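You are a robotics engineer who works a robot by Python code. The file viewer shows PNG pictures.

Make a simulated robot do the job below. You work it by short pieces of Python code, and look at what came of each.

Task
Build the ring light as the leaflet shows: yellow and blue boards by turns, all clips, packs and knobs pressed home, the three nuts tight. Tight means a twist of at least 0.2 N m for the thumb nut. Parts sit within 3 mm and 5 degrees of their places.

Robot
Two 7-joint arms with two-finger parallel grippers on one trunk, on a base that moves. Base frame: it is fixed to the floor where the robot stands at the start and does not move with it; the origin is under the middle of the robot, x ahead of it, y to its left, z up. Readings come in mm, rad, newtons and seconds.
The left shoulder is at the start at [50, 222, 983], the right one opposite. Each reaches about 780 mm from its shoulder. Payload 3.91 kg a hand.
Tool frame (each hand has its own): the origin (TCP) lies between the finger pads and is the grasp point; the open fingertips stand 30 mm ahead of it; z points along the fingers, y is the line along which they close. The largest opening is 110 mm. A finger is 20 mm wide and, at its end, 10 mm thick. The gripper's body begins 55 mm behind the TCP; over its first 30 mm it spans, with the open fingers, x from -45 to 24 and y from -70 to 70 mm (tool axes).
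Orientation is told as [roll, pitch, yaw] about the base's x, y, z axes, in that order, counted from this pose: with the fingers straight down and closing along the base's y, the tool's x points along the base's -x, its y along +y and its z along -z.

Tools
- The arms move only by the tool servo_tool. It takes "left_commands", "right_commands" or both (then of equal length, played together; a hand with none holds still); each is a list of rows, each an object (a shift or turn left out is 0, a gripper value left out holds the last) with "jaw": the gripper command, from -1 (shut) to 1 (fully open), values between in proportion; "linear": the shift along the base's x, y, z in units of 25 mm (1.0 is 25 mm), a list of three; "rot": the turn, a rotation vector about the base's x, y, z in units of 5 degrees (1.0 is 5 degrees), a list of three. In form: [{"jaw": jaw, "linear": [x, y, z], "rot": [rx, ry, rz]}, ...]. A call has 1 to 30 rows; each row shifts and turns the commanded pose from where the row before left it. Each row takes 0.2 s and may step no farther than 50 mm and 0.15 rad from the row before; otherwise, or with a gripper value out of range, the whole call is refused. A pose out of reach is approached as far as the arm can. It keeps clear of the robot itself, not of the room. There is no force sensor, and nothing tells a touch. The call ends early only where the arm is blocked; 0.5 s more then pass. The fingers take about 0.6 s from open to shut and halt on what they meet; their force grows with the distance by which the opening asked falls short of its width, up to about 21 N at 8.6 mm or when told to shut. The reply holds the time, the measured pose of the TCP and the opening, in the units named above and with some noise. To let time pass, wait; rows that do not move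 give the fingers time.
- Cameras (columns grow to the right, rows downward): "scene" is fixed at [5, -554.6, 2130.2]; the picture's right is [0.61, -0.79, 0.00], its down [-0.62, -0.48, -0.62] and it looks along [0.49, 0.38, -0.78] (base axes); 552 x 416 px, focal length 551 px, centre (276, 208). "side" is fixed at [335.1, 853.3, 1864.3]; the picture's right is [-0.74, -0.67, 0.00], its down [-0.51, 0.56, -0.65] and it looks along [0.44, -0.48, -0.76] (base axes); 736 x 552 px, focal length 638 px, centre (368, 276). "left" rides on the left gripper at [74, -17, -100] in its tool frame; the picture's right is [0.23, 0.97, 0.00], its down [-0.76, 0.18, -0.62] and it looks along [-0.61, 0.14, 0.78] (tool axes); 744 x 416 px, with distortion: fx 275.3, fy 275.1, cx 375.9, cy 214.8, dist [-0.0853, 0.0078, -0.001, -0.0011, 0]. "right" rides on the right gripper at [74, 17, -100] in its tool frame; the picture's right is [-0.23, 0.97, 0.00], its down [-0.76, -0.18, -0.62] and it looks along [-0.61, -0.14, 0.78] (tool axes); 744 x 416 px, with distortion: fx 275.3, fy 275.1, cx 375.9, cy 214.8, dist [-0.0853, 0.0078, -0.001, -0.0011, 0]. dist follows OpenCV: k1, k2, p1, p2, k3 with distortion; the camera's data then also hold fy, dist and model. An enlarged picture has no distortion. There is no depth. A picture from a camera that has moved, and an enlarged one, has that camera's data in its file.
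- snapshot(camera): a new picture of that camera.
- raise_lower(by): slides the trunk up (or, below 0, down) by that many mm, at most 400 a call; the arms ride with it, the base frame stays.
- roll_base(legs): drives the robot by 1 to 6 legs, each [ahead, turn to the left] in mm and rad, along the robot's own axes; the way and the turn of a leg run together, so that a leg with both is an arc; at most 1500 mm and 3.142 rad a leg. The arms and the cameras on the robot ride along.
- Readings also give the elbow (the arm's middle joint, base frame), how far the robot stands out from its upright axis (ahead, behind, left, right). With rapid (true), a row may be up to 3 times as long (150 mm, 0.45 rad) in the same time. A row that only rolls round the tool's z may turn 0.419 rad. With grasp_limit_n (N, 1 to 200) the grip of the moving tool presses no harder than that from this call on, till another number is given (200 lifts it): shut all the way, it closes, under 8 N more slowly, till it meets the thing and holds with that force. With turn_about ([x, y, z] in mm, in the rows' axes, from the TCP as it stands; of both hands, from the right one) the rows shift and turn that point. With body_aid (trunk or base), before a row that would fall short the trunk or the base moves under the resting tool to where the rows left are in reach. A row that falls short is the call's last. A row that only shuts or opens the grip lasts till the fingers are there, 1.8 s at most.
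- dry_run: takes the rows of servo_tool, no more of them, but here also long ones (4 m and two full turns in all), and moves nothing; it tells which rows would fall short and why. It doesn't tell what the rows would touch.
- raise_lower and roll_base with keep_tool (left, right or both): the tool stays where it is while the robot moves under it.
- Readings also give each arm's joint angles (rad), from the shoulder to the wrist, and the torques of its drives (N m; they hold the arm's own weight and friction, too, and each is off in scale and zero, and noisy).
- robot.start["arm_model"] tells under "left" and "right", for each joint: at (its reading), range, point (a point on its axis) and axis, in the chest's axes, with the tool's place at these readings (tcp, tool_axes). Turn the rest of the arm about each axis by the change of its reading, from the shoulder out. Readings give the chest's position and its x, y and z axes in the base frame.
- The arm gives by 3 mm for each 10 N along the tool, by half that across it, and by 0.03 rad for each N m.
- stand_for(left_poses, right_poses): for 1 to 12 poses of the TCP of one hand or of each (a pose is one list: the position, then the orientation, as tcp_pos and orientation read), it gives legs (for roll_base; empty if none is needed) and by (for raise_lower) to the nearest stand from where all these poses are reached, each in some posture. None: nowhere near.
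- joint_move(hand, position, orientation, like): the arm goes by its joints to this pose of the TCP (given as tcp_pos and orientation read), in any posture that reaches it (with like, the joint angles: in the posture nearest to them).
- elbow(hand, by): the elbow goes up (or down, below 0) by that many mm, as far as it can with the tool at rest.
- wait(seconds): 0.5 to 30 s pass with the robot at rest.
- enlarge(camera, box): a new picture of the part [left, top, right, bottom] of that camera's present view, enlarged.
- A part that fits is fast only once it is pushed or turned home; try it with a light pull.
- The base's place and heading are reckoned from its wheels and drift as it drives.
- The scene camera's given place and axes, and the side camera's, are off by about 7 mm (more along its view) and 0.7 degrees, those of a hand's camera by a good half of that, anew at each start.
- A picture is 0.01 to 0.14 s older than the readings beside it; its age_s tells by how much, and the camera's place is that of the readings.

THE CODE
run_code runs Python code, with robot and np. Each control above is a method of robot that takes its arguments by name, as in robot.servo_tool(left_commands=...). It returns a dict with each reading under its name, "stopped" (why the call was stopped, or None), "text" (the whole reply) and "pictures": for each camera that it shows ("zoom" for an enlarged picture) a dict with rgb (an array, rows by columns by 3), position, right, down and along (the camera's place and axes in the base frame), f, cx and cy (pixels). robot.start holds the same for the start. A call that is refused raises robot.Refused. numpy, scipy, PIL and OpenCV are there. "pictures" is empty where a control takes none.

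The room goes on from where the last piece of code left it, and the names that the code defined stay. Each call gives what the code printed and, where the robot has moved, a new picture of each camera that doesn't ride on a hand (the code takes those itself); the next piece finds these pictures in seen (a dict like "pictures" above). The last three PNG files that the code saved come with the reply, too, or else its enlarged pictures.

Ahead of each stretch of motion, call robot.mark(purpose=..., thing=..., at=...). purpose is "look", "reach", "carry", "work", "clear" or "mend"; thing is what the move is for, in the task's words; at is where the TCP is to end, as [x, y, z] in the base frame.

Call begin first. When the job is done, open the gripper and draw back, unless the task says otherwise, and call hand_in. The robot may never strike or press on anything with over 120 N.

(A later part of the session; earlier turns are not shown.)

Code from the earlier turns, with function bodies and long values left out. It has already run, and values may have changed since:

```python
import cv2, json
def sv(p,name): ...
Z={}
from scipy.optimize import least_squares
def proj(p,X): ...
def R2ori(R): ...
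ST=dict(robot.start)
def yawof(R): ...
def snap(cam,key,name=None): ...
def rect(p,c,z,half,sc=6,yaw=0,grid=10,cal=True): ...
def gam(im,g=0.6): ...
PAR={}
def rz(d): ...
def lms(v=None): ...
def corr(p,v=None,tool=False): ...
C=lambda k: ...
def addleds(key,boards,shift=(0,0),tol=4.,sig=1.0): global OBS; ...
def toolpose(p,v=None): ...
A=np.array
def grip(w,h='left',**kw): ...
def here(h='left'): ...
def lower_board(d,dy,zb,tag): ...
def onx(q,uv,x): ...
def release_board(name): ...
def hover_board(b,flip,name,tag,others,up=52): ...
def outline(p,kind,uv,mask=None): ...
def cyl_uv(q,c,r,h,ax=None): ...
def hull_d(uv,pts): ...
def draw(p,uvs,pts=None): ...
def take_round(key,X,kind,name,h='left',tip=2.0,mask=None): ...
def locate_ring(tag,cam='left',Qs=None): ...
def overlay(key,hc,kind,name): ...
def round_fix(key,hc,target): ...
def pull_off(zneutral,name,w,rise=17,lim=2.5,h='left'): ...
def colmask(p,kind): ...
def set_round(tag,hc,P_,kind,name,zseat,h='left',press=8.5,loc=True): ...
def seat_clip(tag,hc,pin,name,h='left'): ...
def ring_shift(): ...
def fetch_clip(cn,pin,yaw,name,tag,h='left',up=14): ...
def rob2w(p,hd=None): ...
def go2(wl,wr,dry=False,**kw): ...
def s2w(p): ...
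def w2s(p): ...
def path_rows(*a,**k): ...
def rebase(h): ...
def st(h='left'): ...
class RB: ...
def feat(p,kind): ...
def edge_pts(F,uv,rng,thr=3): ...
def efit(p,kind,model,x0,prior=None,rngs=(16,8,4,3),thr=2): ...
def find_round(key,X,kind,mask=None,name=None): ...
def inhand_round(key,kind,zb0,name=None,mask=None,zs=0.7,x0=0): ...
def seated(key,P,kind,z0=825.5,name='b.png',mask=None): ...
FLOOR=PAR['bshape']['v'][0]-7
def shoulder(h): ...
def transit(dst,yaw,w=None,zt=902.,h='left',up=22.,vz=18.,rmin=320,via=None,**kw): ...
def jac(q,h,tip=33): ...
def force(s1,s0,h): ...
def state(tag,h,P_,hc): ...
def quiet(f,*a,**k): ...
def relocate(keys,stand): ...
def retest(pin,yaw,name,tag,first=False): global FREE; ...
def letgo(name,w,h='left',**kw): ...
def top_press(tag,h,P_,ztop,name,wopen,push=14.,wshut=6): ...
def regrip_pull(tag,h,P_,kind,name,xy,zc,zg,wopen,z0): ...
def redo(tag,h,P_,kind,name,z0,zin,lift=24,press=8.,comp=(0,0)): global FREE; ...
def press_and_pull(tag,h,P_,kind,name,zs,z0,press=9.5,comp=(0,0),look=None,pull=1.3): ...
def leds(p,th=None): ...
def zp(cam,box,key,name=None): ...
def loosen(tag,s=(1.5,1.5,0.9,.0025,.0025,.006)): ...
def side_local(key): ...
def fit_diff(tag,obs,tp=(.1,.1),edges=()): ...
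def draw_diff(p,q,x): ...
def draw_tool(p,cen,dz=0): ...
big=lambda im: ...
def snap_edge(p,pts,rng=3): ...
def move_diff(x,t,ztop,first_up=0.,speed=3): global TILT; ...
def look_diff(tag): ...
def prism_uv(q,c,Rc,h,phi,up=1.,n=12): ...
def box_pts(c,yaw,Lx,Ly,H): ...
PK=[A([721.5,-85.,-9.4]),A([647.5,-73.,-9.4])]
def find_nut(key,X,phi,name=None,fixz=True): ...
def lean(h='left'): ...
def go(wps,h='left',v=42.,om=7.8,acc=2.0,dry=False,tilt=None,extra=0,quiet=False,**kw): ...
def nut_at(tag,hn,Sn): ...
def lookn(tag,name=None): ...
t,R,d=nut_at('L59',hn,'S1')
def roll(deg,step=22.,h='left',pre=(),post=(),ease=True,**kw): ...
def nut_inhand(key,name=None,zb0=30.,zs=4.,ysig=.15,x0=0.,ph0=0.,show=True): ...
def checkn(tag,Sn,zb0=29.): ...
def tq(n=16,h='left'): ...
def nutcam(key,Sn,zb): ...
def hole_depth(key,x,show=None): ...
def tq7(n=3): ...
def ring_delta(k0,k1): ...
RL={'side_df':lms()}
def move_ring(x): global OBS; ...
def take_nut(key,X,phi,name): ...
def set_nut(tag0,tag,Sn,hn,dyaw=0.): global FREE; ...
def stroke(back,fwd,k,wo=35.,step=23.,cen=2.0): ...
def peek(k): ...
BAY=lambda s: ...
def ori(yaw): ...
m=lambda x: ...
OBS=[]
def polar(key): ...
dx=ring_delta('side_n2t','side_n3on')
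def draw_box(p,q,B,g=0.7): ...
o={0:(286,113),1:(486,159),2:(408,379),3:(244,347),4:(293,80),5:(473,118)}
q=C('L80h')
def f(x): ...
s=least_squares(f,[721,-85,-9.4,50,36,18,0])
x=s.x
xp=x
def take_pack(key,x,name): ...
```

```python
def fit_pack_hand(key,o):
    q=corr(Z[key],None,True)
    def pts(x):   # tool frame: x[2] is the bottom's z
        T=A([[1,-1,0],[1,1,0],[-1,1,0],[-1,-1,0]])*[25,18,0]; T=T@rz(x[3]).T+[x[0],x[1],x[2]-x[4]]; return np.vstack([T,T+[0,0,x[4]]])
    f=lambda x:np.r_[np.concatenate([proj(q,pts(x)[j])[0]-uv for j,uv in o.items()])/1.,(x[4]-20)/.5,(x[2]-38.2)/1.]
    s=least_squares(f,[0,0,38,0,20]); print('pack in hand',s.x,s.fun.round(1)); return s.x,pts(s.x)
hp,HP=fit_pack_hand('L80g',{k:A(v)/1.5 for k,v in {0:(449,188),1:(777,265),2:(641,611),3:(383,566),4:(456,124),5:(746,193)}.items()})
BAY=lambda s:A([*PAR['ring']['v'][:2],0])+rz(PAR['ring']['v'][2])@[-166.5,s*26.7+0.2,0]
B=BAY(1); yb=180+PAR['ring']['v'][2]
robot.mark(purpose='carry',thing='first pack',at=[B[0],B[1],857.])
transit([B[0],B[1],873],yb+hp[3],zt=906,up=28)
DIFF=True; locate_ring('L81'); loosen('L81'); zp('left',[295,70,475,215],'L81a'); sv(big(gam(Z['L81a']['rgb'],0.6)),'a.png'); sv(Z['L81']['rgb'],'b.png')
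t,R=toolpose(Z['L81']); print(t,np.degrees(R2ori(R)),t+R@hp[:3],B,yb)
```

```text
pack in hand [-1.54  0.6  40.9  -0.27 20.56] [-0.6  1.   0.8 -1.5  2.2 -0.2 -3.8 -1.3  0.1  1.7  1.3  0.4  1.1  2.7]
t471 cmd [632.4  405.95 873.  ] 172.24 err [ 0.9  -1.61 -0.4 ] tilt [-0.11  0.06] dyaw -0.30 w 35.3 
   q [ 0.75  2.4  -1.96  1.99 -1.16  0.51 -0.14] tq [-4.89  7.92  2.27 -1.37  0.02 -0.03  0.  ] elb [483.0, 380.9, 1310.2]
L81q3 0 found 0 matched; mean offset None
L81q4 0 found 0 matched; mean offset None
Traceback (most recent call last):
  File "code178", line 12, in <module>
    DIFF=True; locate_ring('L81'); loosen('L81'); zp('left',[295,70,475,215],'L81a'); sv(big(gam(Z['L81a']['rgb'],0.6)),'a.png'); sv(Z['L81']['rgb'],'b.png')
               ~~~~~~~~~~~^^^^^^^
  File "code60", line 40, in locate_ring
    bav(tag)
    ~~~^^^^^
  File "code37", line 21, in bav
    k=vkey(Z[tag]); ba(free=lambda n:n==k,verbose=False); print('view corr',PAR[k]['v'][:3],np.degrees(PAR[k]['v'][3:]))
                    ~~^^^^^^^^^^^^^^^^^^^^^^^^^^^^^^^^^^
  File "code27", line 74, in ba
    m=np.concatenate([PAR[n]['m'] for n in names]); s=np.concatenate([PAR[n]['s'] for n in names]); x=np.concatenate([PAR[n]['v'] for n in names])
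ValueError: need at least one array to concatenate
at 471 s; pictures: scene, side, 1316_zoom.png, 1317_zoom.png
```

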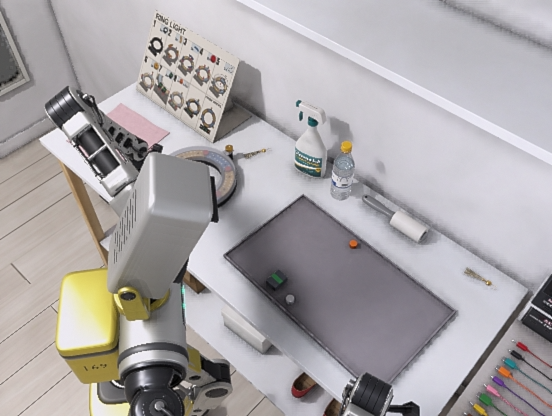

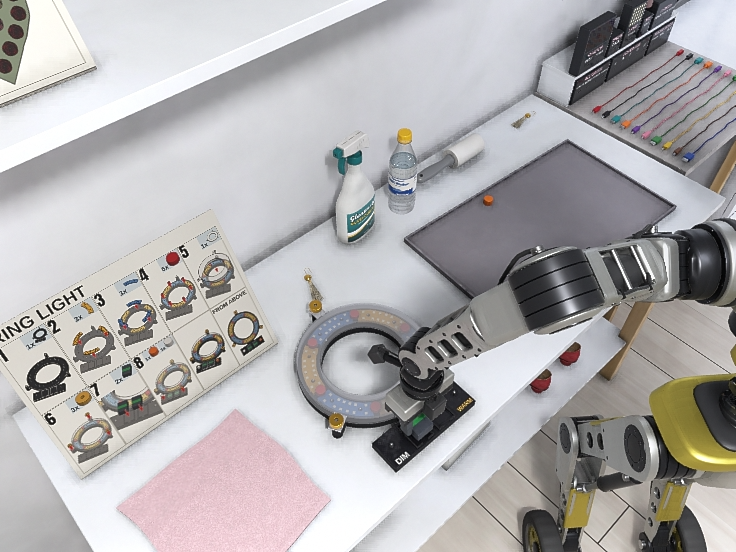

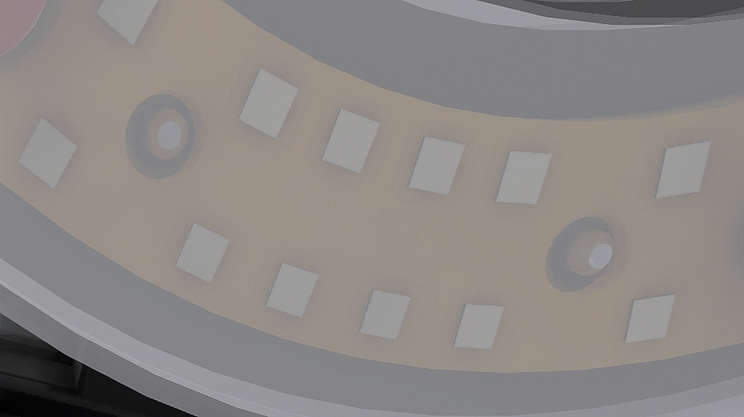

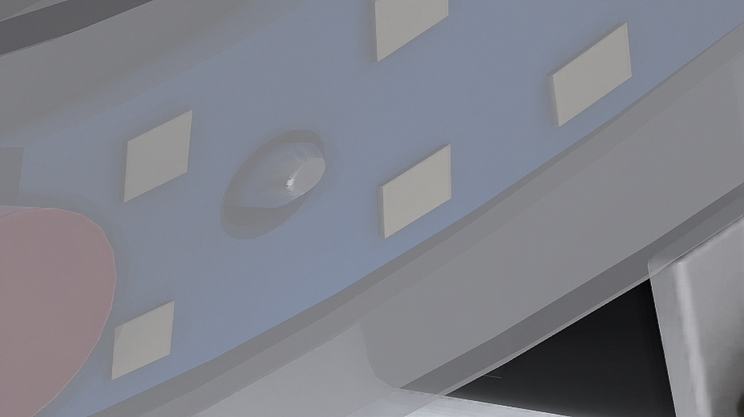

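```python
def addleds2(key,k,tol=3.5,sig=1.5):
    global OBS
    p=Z[key]; q=corr(p); L=lms(); H,W=p['rgb'].shape[:2]; OBS=[o for o in OBS if o[0]!=key]; es=[]; sc=10; th=PAR[f'Q{k}']['v'][2]
    T=np.zeros((72,72),np.float32); T[12:60,12:60]=1; T=cv2.GaussianBlur(T,(0,0),2)
    for j in range(12):
        X=L[f'Q{k}.{j}']; c=PAR['ring']['v']; a=np.degrees(np.arctan2(X[1]-c[1],X[0]-c[0])); hf=3.6+tol
        if (X-q['position'])@q['along']<30: continue
        uv=proj(q,X+A([[-3.5,-3.5,0],[3.5,3.5,0],[-3.5,3.5,0],[3.5,-3.5,0]]))
        if uv.min()<0 or uv[:,0].max()>W or uv[:,1].max()>H: continue
        im=rect(p,X,X[2],hf,sc=sc,yaw=a,grid=0).astype(np.float32); g=im[...,1] if k%2 else im[...,0]
        m=cv2.matchTemplate(g,T,cv2.TM_CCOEFF_NORMED); _,mx,_,l=cv2.minMaxLoc(m)
        if mx<0.75 or min(l)==0 or max(l)==m.shape[0]-1: continue
        d=rz(a)@A([hf-(l[1]+35.5)/sc,hf-(l[0]+35.5)/sc,0]); OBS.append((key,f'Q{k}.{j}',proj(q,X+d)[0],sig)); es.append(d[:2])
    print(key,len(es),'matched',np.mean(es,0) if es else None,np.std(es,0) if es else None)
_addleds=addleds
def addleds(key,boards,**kw):
    if len(boards)==1: return addleds2(key,int(boards[0][1]))
    return _addleds(key,boards,**kw)
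locate_ring('L81'); loosen('L81'); zp('left',[295,70,475,215],'L81a'); sv(big(gam(Z['L81a']['rgb'],0.6)),'a.png'); sv(Z['L81']['rgb'],'b.png')
t,R=toolpose(Z['L81']); print(t,np.degrees(R2ori(R)),t+R@hp[:3],B,yb)
zp('side',[385,385,455,450],'side81'); sv(gam(Z['side81']['rgb'],0.6),'c.png')
```

```text
L81q3 11 matched [ 0.68 -0.16] [0.05 0.08]
L81q4 4 matched [0.51 0.15] [0.09 0.07]
view corr [-0.63  0.43  0.54] [-0.03  0.01  0.05]
view corr [-0.7   0.46  0.49] [-0.04 -0.01  0.07]
[632.43 403.45 871.62] [ -0.02   0.13 172.15] [630.92 403.07 830.72] [632.4  405.95   0.  ] 172.50965199076268
at 471 s; pictures: a.png, b.png, c.png
```

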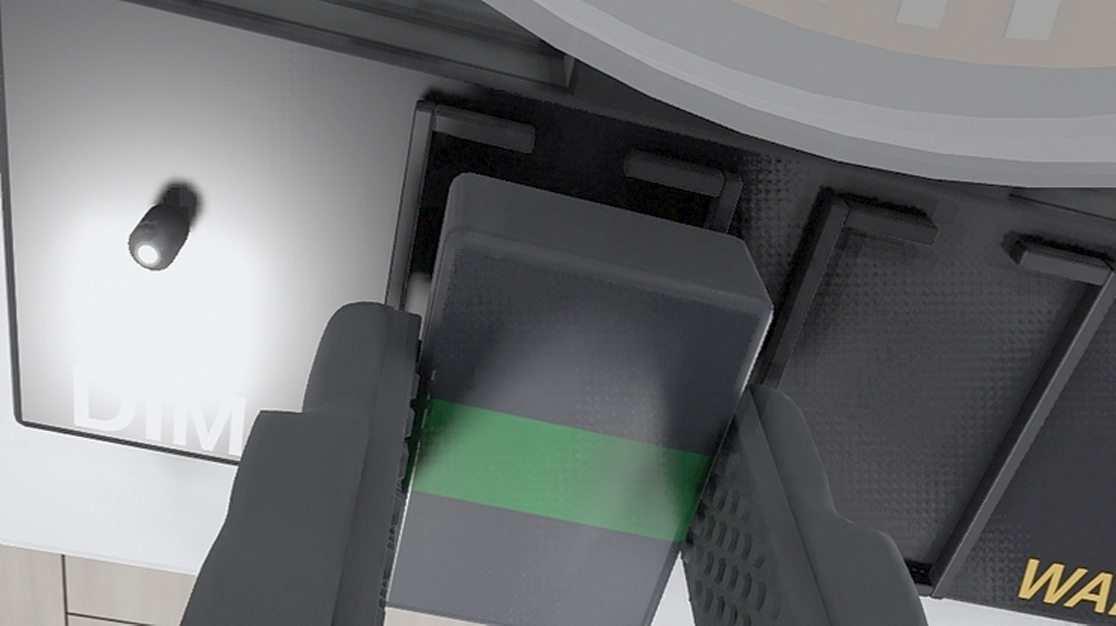

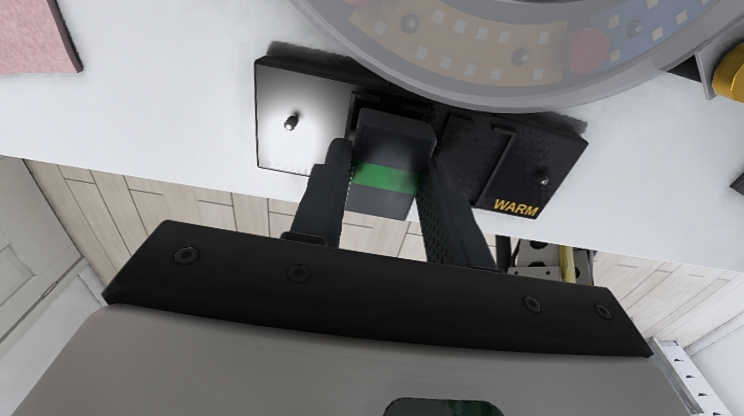

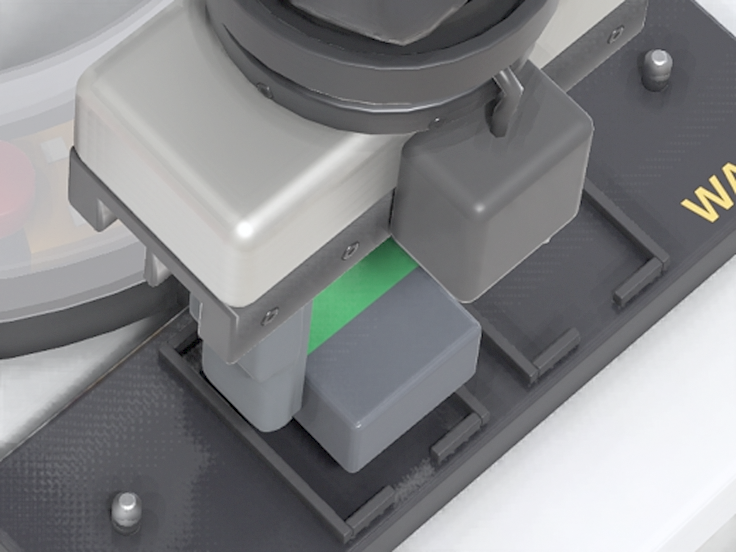

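```python
p,y=here()
go([(p+[0.7,2.65,-3.5],y+0.1,None,3),(p+[0.7,2.65,-7],y+0.1,None,2.5)],acc=1,extra=1); FREE=dict(ST)
def look_bay(tag,s):
    quiet(locate_ring,tag); quiet(loosen,tag); zp('left',[335,85,455,150],tag+'a'); zp('left',[295,80,475,225],tag+'g'); B=BAY(s); th=PAR['ring']['v'][2]
    u=proj(C('side81'),A([B[0],B[1],825.]))[0]; u0=proj(corr(snap('side','_s')),A([B[0],B[1],825.]))[0]; zp('side',[u0[0]-28,u0[1]-21,u0[0]+28,u0[1]+21],'side'+tag)
    t,R=toolpose(Z[tag]); print(tag,'tool in bay frame',rz(-th)@(t-B),'yaw',(yawof(R)-th)%360,'tilt',np.degrees(R2ori(R)[:2]),'F',force(ST,FREE,'left'))
    im=gam(rect(Z[tag+'a'],B+rz(th)@[22,0,0],822.7,(10,25),sc=20,yaw=th,grid=0),0.5).copy()
    for yy in(18.5,-18.5): cv2.line(im,(int((25-yy)*20),0),(int((25-yy)*20),40),(255,0,0),1)
    cv2.line(im,(0,int(6.5*20)),(50,int(6.5*20)),(255,0,0),1); cv2.line(im,(450,int(6.5*20)),(550,int(6.5*20)),(255,0,0),1)
    sv(im,'a.png'); sv(big(gam(Z['side'+tag]['rgb'],0.6)),'b.png'); return t
look_bay('L82',1)
```

```text
t472 cmd [633.1 408.6 866. ] 172.34 err [-0.49 -1.66 -1.6 ] tilt [-0.06  0.11] dyaw 0.17 w 35.3 
   q [ 0.76  2.38 -1.98  1.97 -1.16  0.49 -0.14] tq [-4.02  7.14  1.9  -1.71 -0.02 -0.07  0.06] elb [489.8, 384.7, 1303.9]
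L82 tool in bay frame [  0.66  -0.08 865.1 ] yaw 180.04679461903743 tilt [-0.12  0.05] F [0. 0. 0.]
at 472 s; pictures: scene, side, a.png, b.png
```

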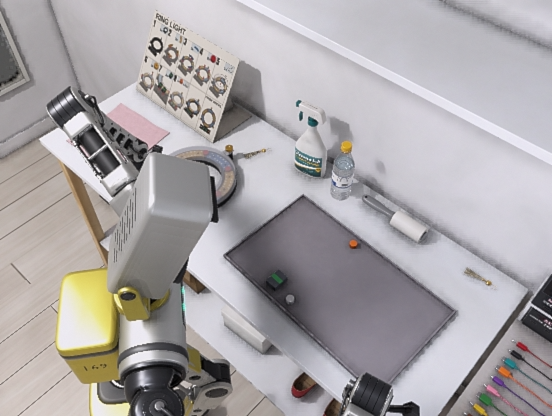

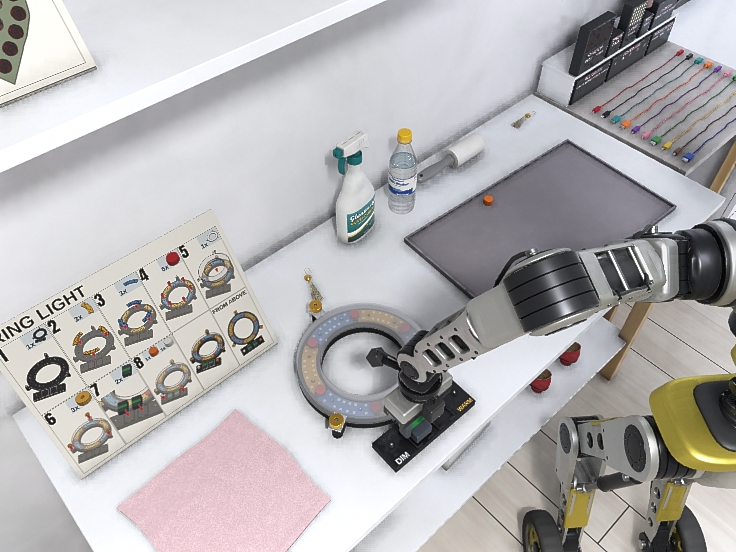

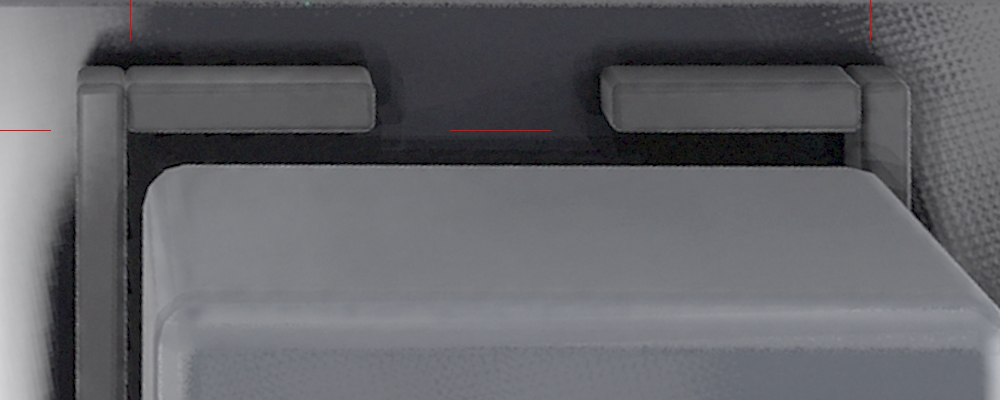

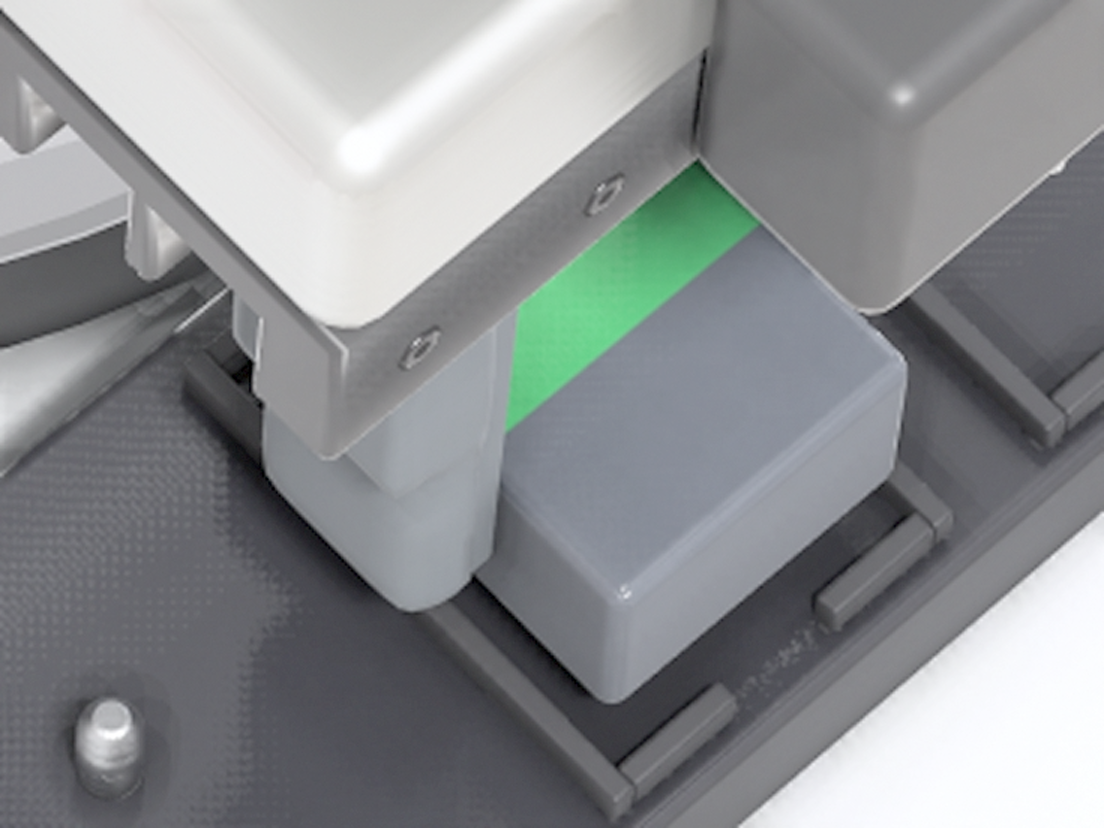

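```python
B=BAY(1); th=PAR['ring']['v'][2]
sv(gam(rect(Z['sideL82'],B,822.7,(32,30),sc=15,yaw=th,grid=0),0.6),'a.png'); sv(big(gam(Z['L82g']['rgb'],0.6)),'b.png'); sv(gam(rect(Z['L82g'],B,846,(32,30),sc=15,yaw=th,grid=0),0.6),'c.png')
```

```text
at 472 s; pictures: a.png, b.png, c.png
```

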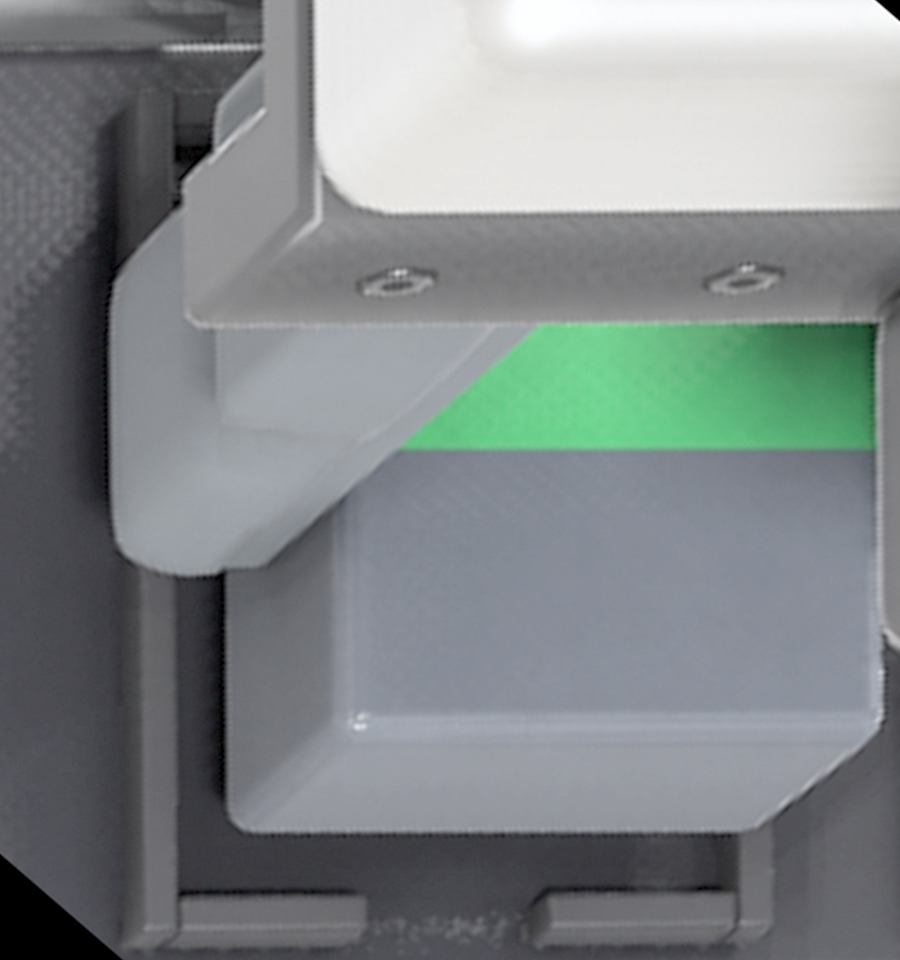

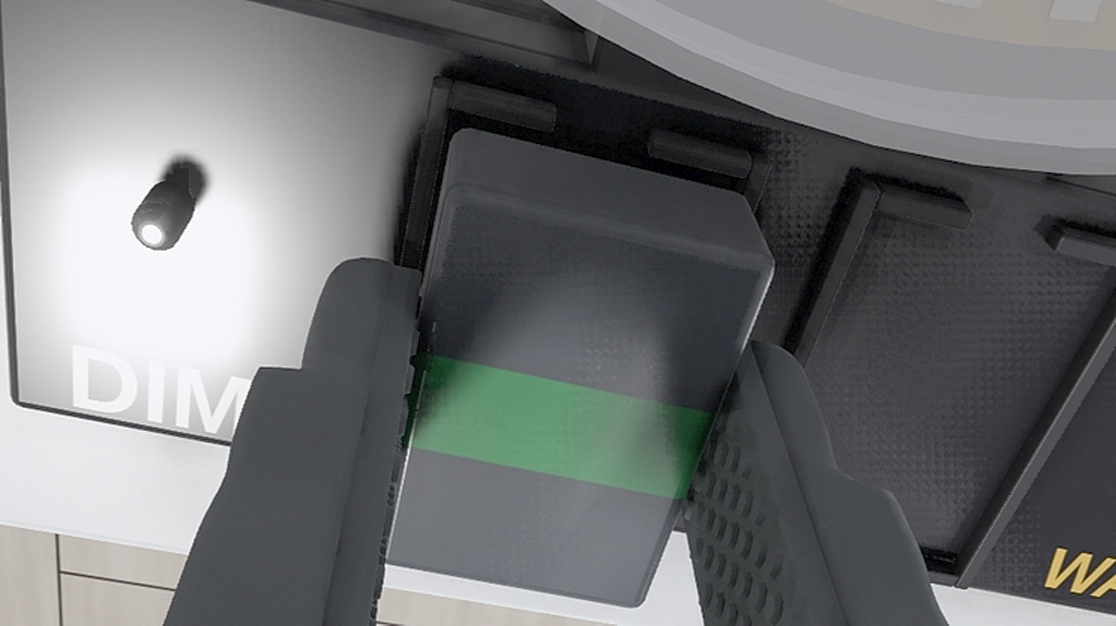

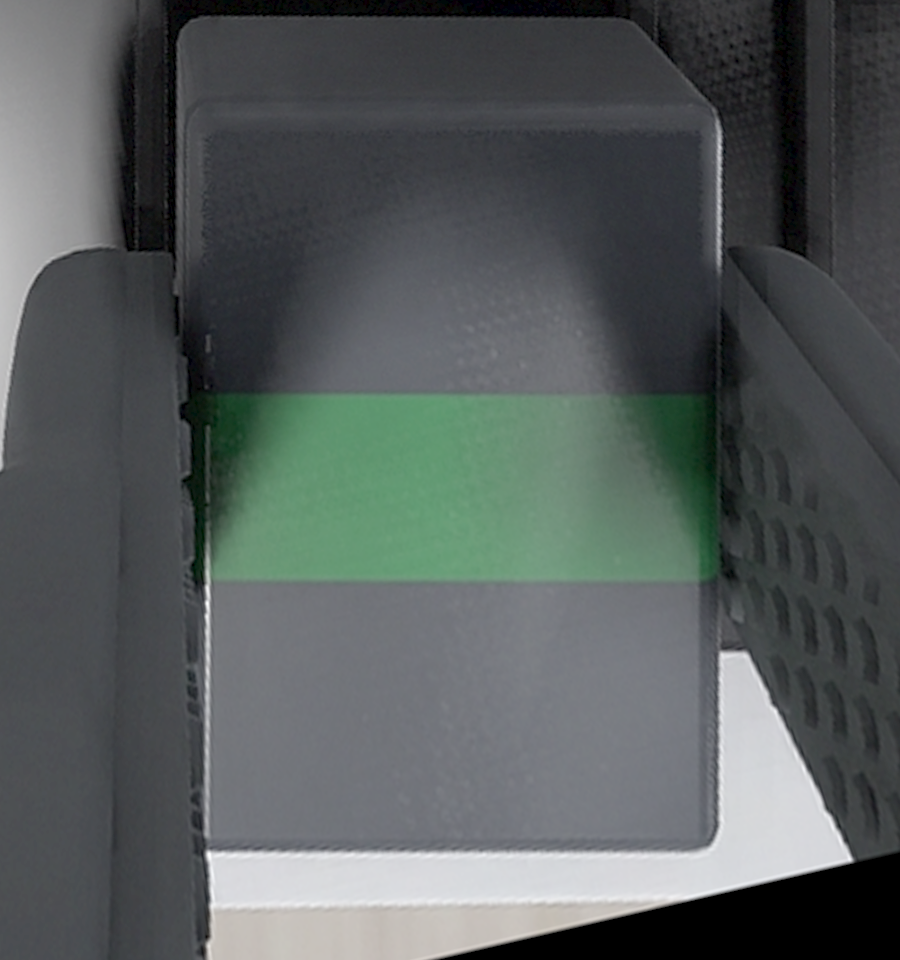

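```python
hpk=A([0.62,0.2,36.9])
p,y=here(); d=rz(th)@A([-1.3,0.1,0])
go([(p+d+[0,0,-4.0],y,None,2)],acc=1,extra=1)
t=look_bay('L83',1); e=rz(-th)@(t-B); e=e[:2]+[hpk[0],-hpk[1]]; print('pack in bay frame',e,'bottom',t[2]-hpk[2]); FREE=dict(ST)
```

```text
t473 cmd [631.83 408.86 862.  ] 172.34 err [ 0.39 -1.42 -0.8 ] tilt [-0.06  0.11] dyaw 0.17 w 35.3 
   q [ 0.76  2.37 -2.    1.97 -1.16  0.48 -0.14] tq [-4.08  7.89  1.94 -1.52 -0.01 -0.07  0.  ] elb [491.8, 383.0, 1305.3]
L83 tool in bay frame [ -1.06  -0.09 861.  ] yaw 180.1057749726985 tilt [-0.11  0.13] F [-0.14 -0.12  2.01]
pack in bay frame [-0.44 -0.29] bottom 824.1006432989038
at 473 s; pictures: scene, side, a.png, b.png
```

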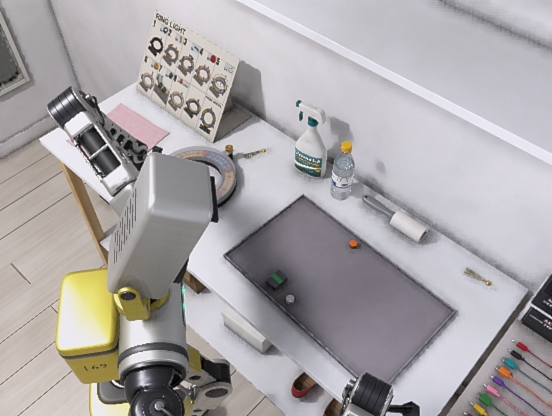

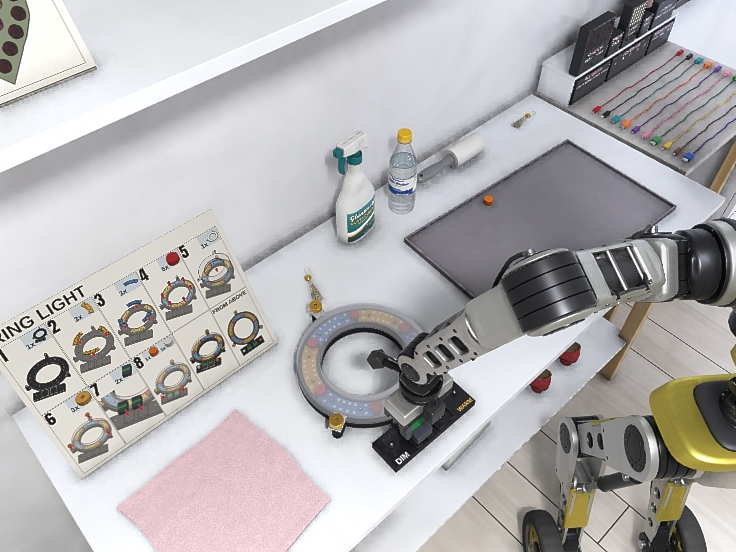

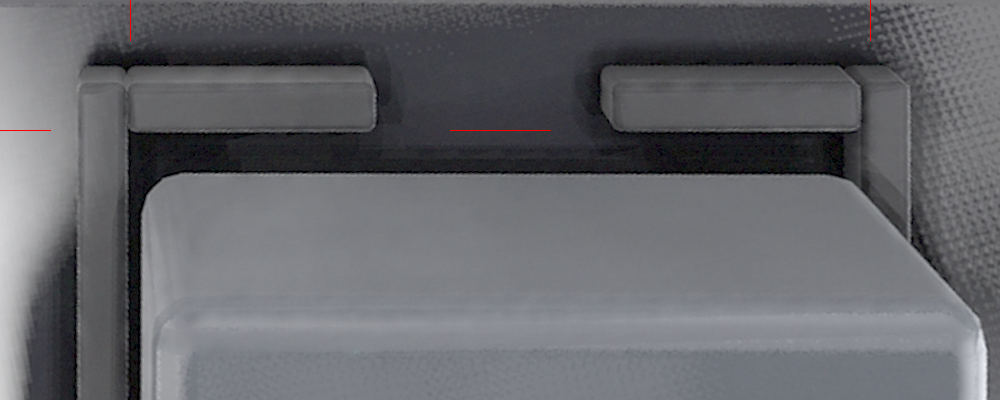

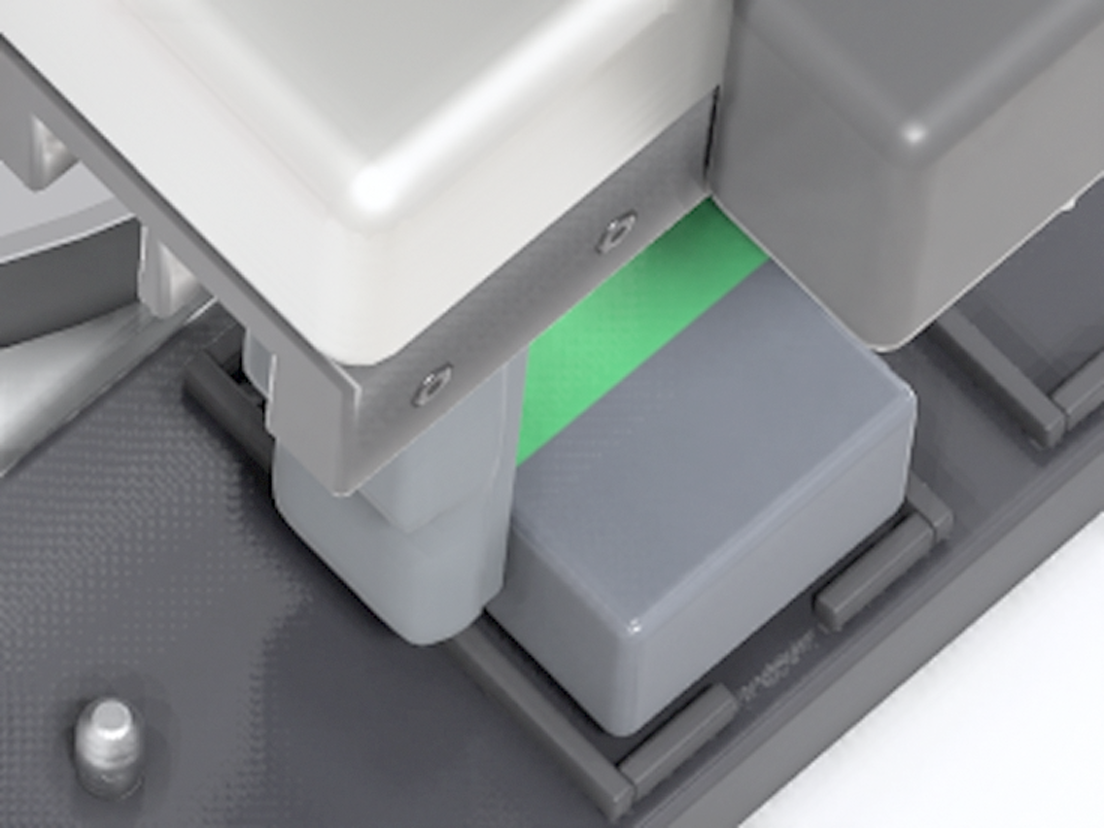

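```python
p,y=here(); d=rz(th)@A([0.45,0.2,0])
go([(p+d+[0,0,-0.8],y,None,1),(p+d+[0,0,-6],y,None,1.8)],acc=1,extra=1)
t=look_bay('L84',1); print('bottom',t[2]-hpk[2])
```

```text
t474 cmd [632.3 409.  856. ] 172.34 err [-1.08 -0.56  2.8 ] tilt [-0.52  0.4 ] dyaw 0.23 w 35.3 
   q [ 0.76  2.36 -2.    1.97 -1.16  0.46 -0.13] tq [-4.53  5.88  1.   -0.98 -0.12 -0.17  0.04] elb [493.9, 384.2, 1302.3]
L84 tool in bay frame [ -0.71   0.82 859.64] yaw 180.12698185793053 tilt [-0.51  0.33] F [ 0.39  0.88 -8.75]
bottom 822.7427527659454
at 474 s; pictures: scene, side, a.png, b.png
```

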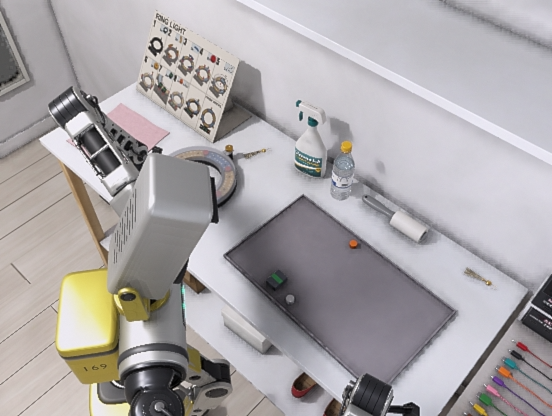

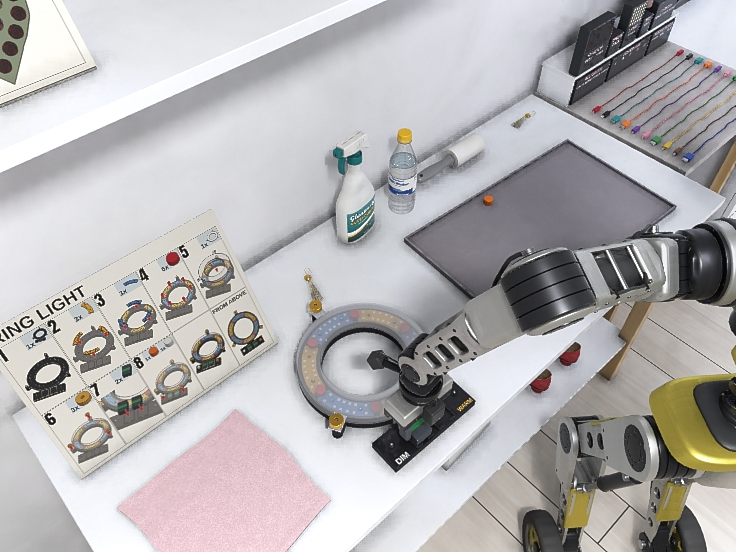

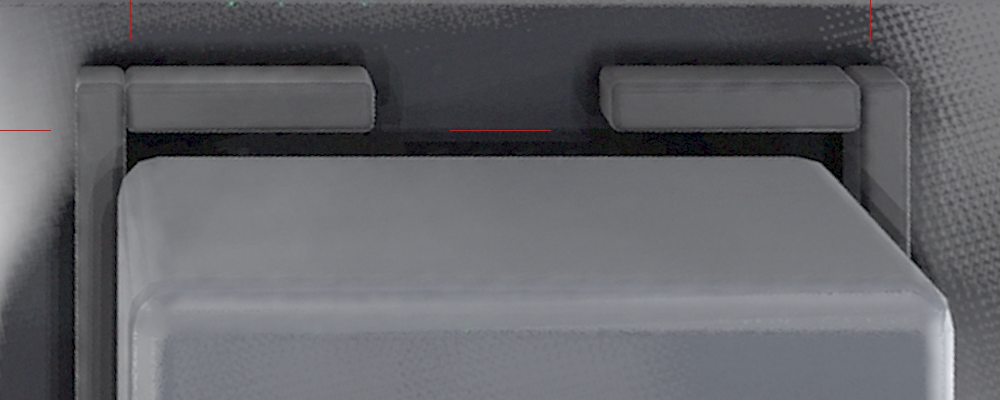

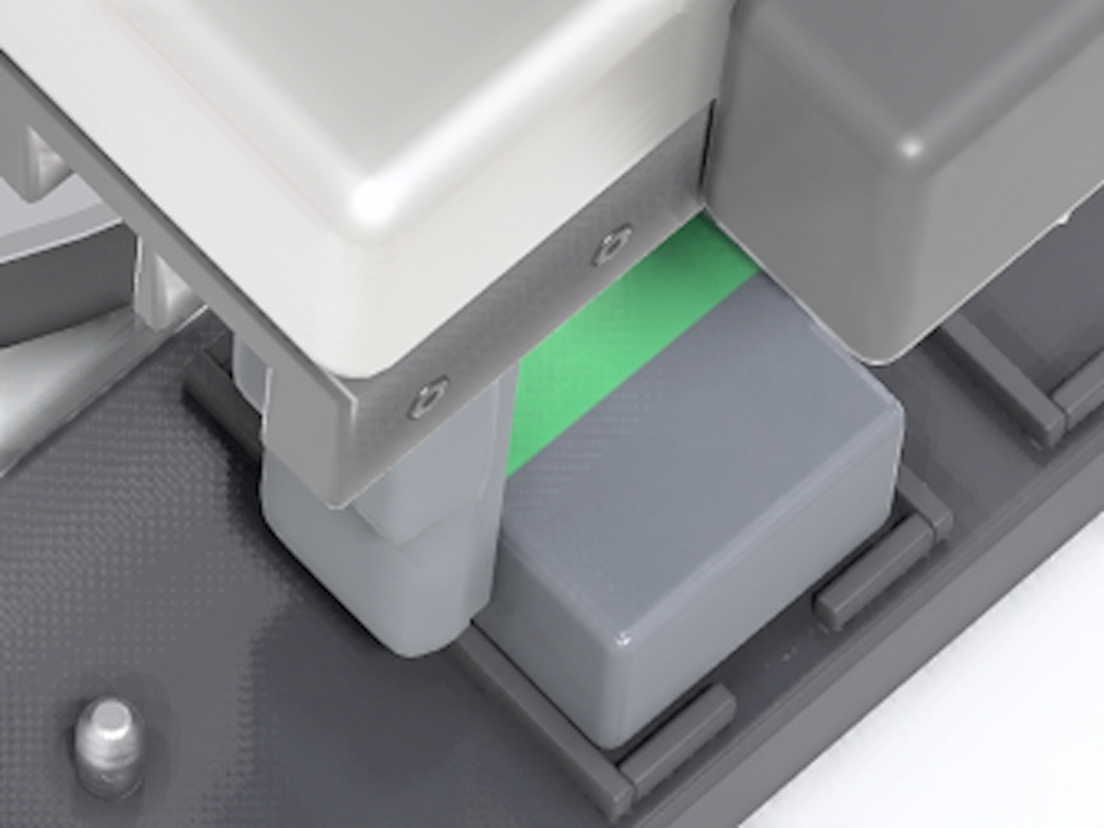

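```python
p,y=here(); d=rz(th)@A([0.1,-0.9,0])
robot.mark(purpose='mend',thing='first pack',at=p+d)
go([(p+d*0.5+[0,0,3.6],y,None,2),(p+d+[0,0,3.6],y,None,.5),(p+d+[0,0,0],y,None,1.5)],acc=1,extra=1)
t=look_bay('L85',1); print('bottom',t[2]-hpk[2])
```

```text
t476 cmd [632.28 408.1  856.  ] 172.34 err [ 1.03 -1.46 -0.2 ] tilt [0.11 0.29] dyaw 0.23 w 35.3 
   q [ 0.77  2.35 -2.01  1.96 -1.16  0.46 -0.14] tq [-4.48  6.79  1.73 -0.57  0.11  0.18 -0.03] elb [496.3, 384.7, 1300.3]
L85 tool in bay frame [ -0.63   0.01 855.86] yaw 180.06162319050563 tilt [0.03 0.19] F [-1.04 -1.41 -1.45]
bottom 818.955484549892
at 476 s; pictures: scene, side, a.png, b.png
```

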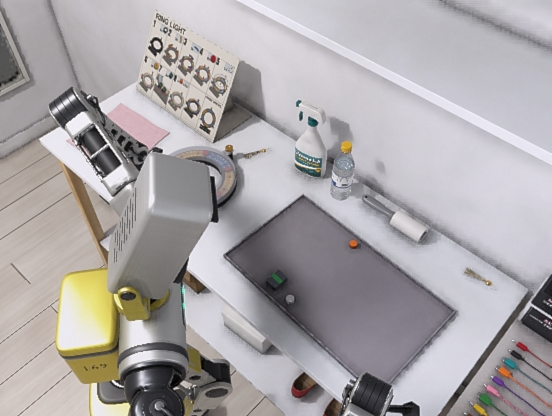

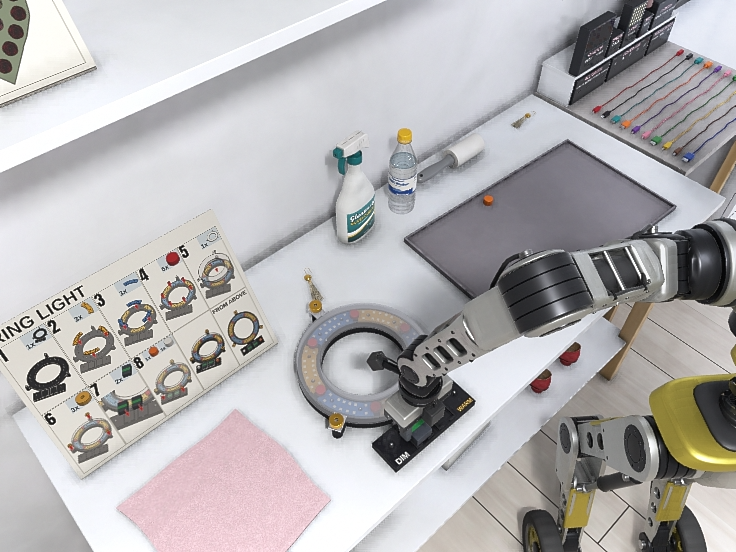

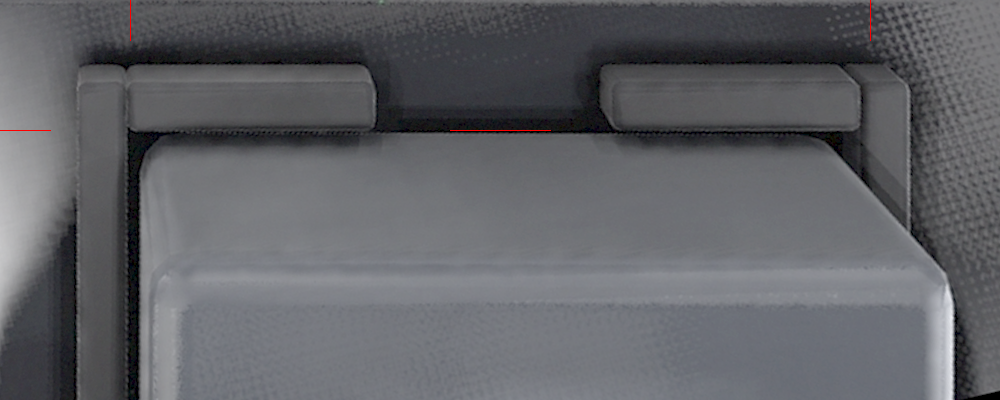

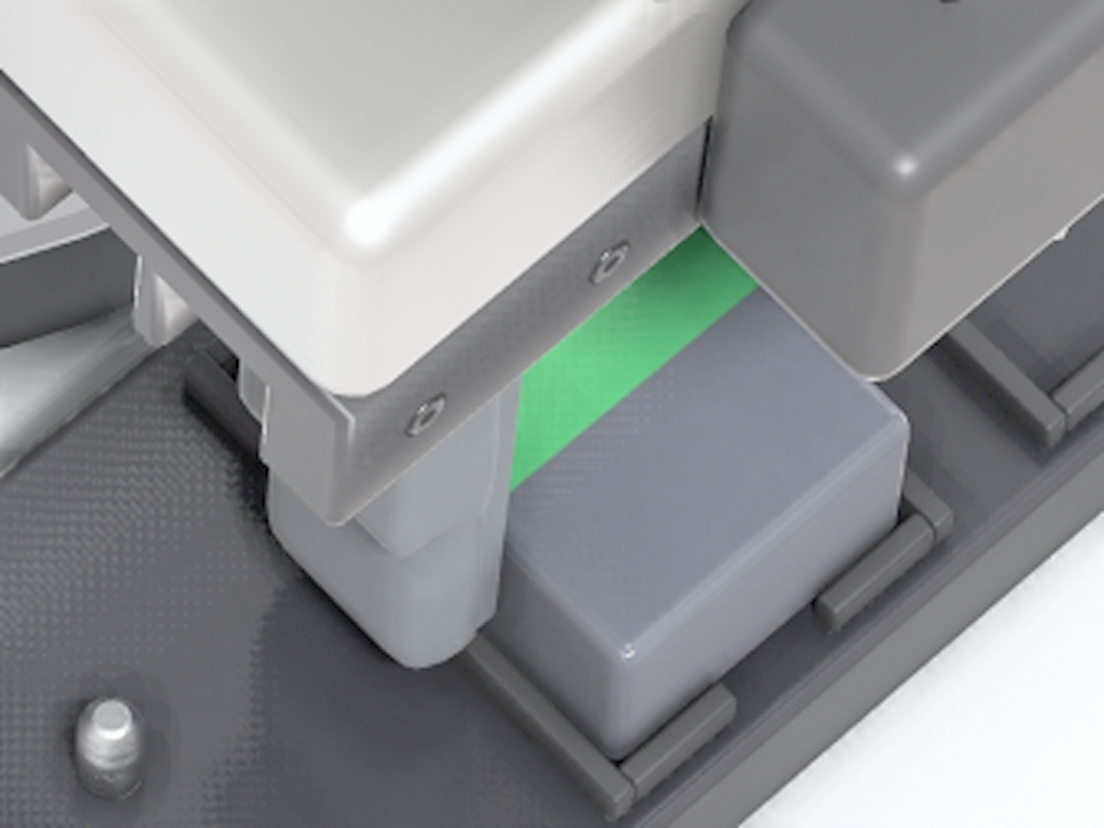

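```python
def stripe(tag,s):
    """stripe's centre along the bay (plane z=839) and in the tool frame"""
    B=BAY(s); th=PAR['ring']['v'][2]; im=rect(Z[tag+'g'],B,839.,(14,6),sc=20,yaw=th,grid=0).astype(float); g=(im[...,1]-im[...,0]).mean(1); k=np.nonzero(g>(g.max()+np.median(g[:40]))/2)[0]
    xc=14-(k[0]+k[-1])/2/20; t=toolpose(Z[tag])[0]; print('   stripe x %.2f width %.2f tool z %.2f'%(xc,(k[-1]-k[0])/20,t[2])); return xc,t[2]
def press_pack(tag,s,name,press=8.5,pull=1.8):
    t=toolpose(Z[tag])[0]; x0,z0=stripe(tag,s); p,y=here(); F=force(ST,FREE,'left'); p[:2]-=np.clip(F[:2]/4,-1,1)*(np.linalg.norm(F[:2])>1.2)
    zn=z0+1.0; robot.mark(purpose='work',thing=name,at=[p[0],p[1],zn])
    go([([p[0],p[1],zn-press],y,None,2.5)],acc=.6,extra=2,quiet=True); look_bay(tag+'p',s); x1,z1=stripe(tag+'p',s)
    zn=z1+1.0
    go([([p[0],p[1],zn-1.5],y,None,3),([p[0],p[1],zn+pull],y,None,1)],acc=.6,extra=1,quiet=True); look_bay(tag+'u',s); x2,z2=stripe(tag+'u',s)
    print('tool rose by %.2f, pack by %.2f'%(z2-z1,(x1-x2)/.63))
press_pack('L85',1,'first pack')
```

```text
stripe x -0.47 width 12.05 tool z 855.86
L85p tool in bay frame [ -0.6   -0.04 856.1 ] yaw 180.06699040772457 tilt [-0.24  0.13] F [ -0.03  -0.09 -19.95]
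   stripe x -0.62 width 12.05 tool z 856.10
L85u tool in bay frame [ -0.57   0.   856.13] yaw 180.04895708320677 tilt [-0.19  0.08] F [-0.64 -1.24  8.38]
   stripe x -0.65 width 12.10 tool z 856.13
tool rose by 0.03, pack by 0.04
at 479 s; pictures: scene, side, a.png, b.png
```

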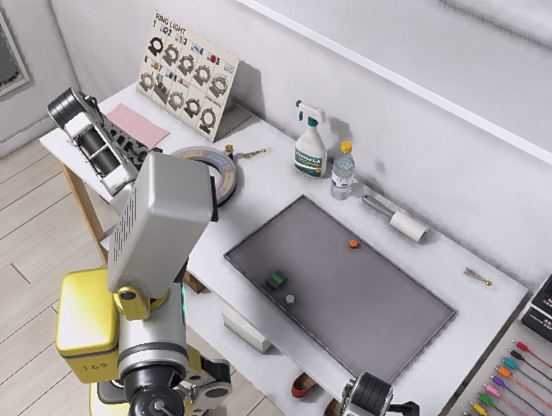

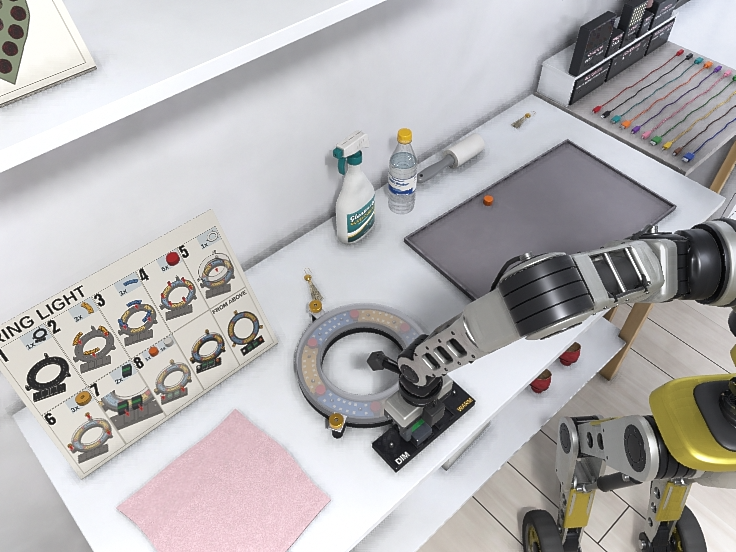

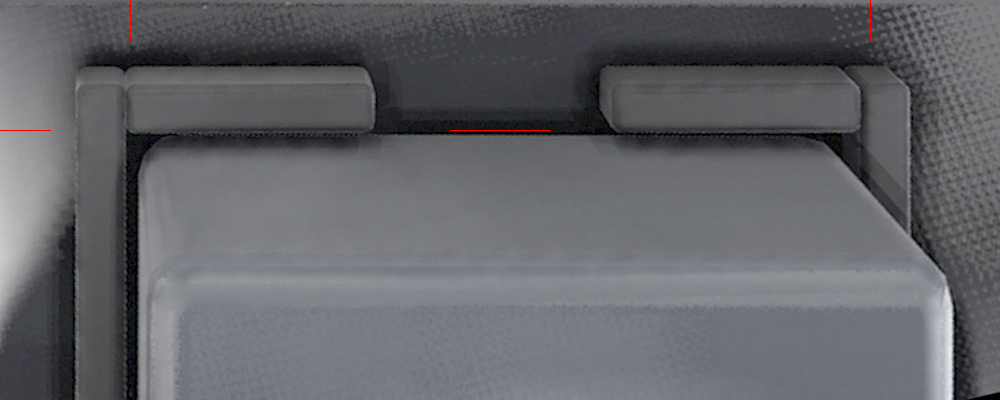

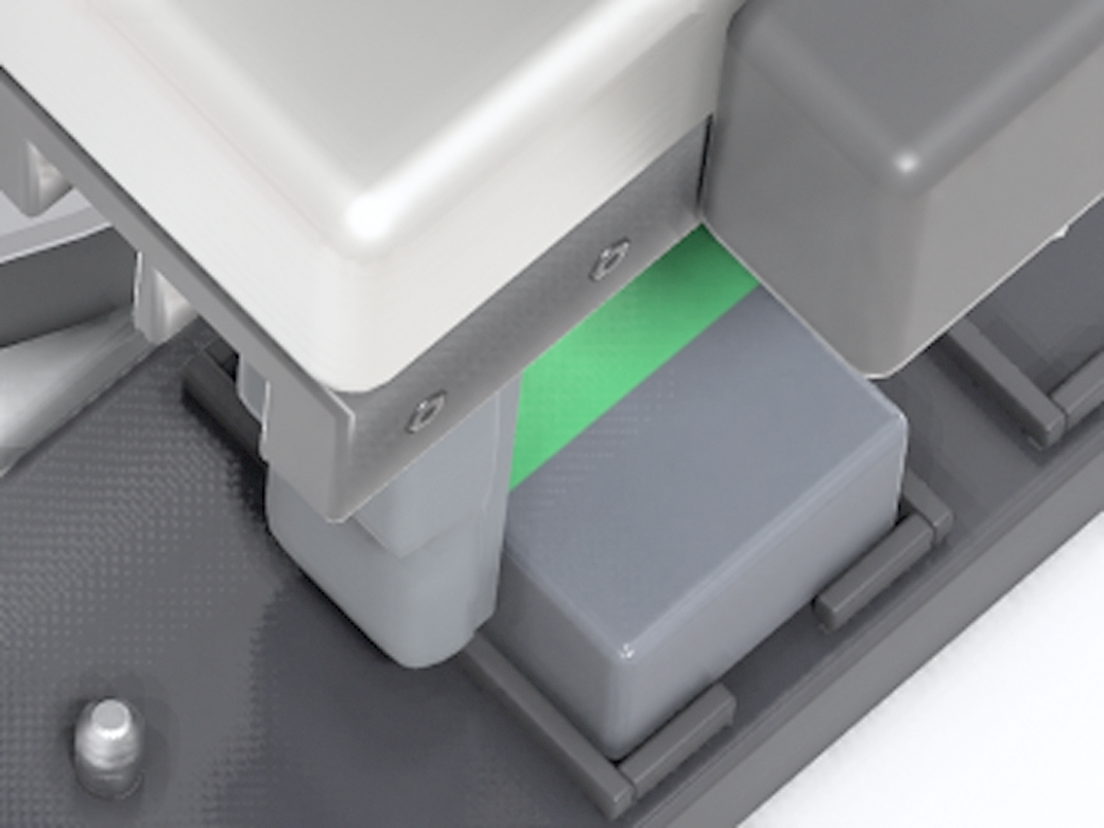

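```python
letgo('first pack',46)
robot.mark(purpose='reach',thing='second pack',at=[642.5,-71.5,845.])
transit([642.5,-71.3,868],170.8,w=50,up=22,zt=902)
DIFF=False
zp('left',[300,75,470,215],'L86h','a.png')
zp('side',[275,290,495,480],'side_p1on','b.png'); dx=ring_delta('side_n3on','side_p1on'); move_ring(dx); RL['side_p1on']=lms()
```

```text
t484 cmd [642.5 -71.3 868. ] 170.80 err [ 1.04 -2.11 -0.9 ] tilt [-0.11  0.11] dyaw 0.22 w 49.1 
   q [ 0.59  0.93 -0.84  2.18 -2.08  1.76  1.62] tq [ 7.06  3.46  3.92  2.41 -0.12 -0.06 -0.06] elb [684.0, 205.2, 1017.5]
ring moved [ 0.03  0.11 -0.05] 20 res 0.11028787992756861
at 484 s; pictures: scene, side, a.png, b.png
```

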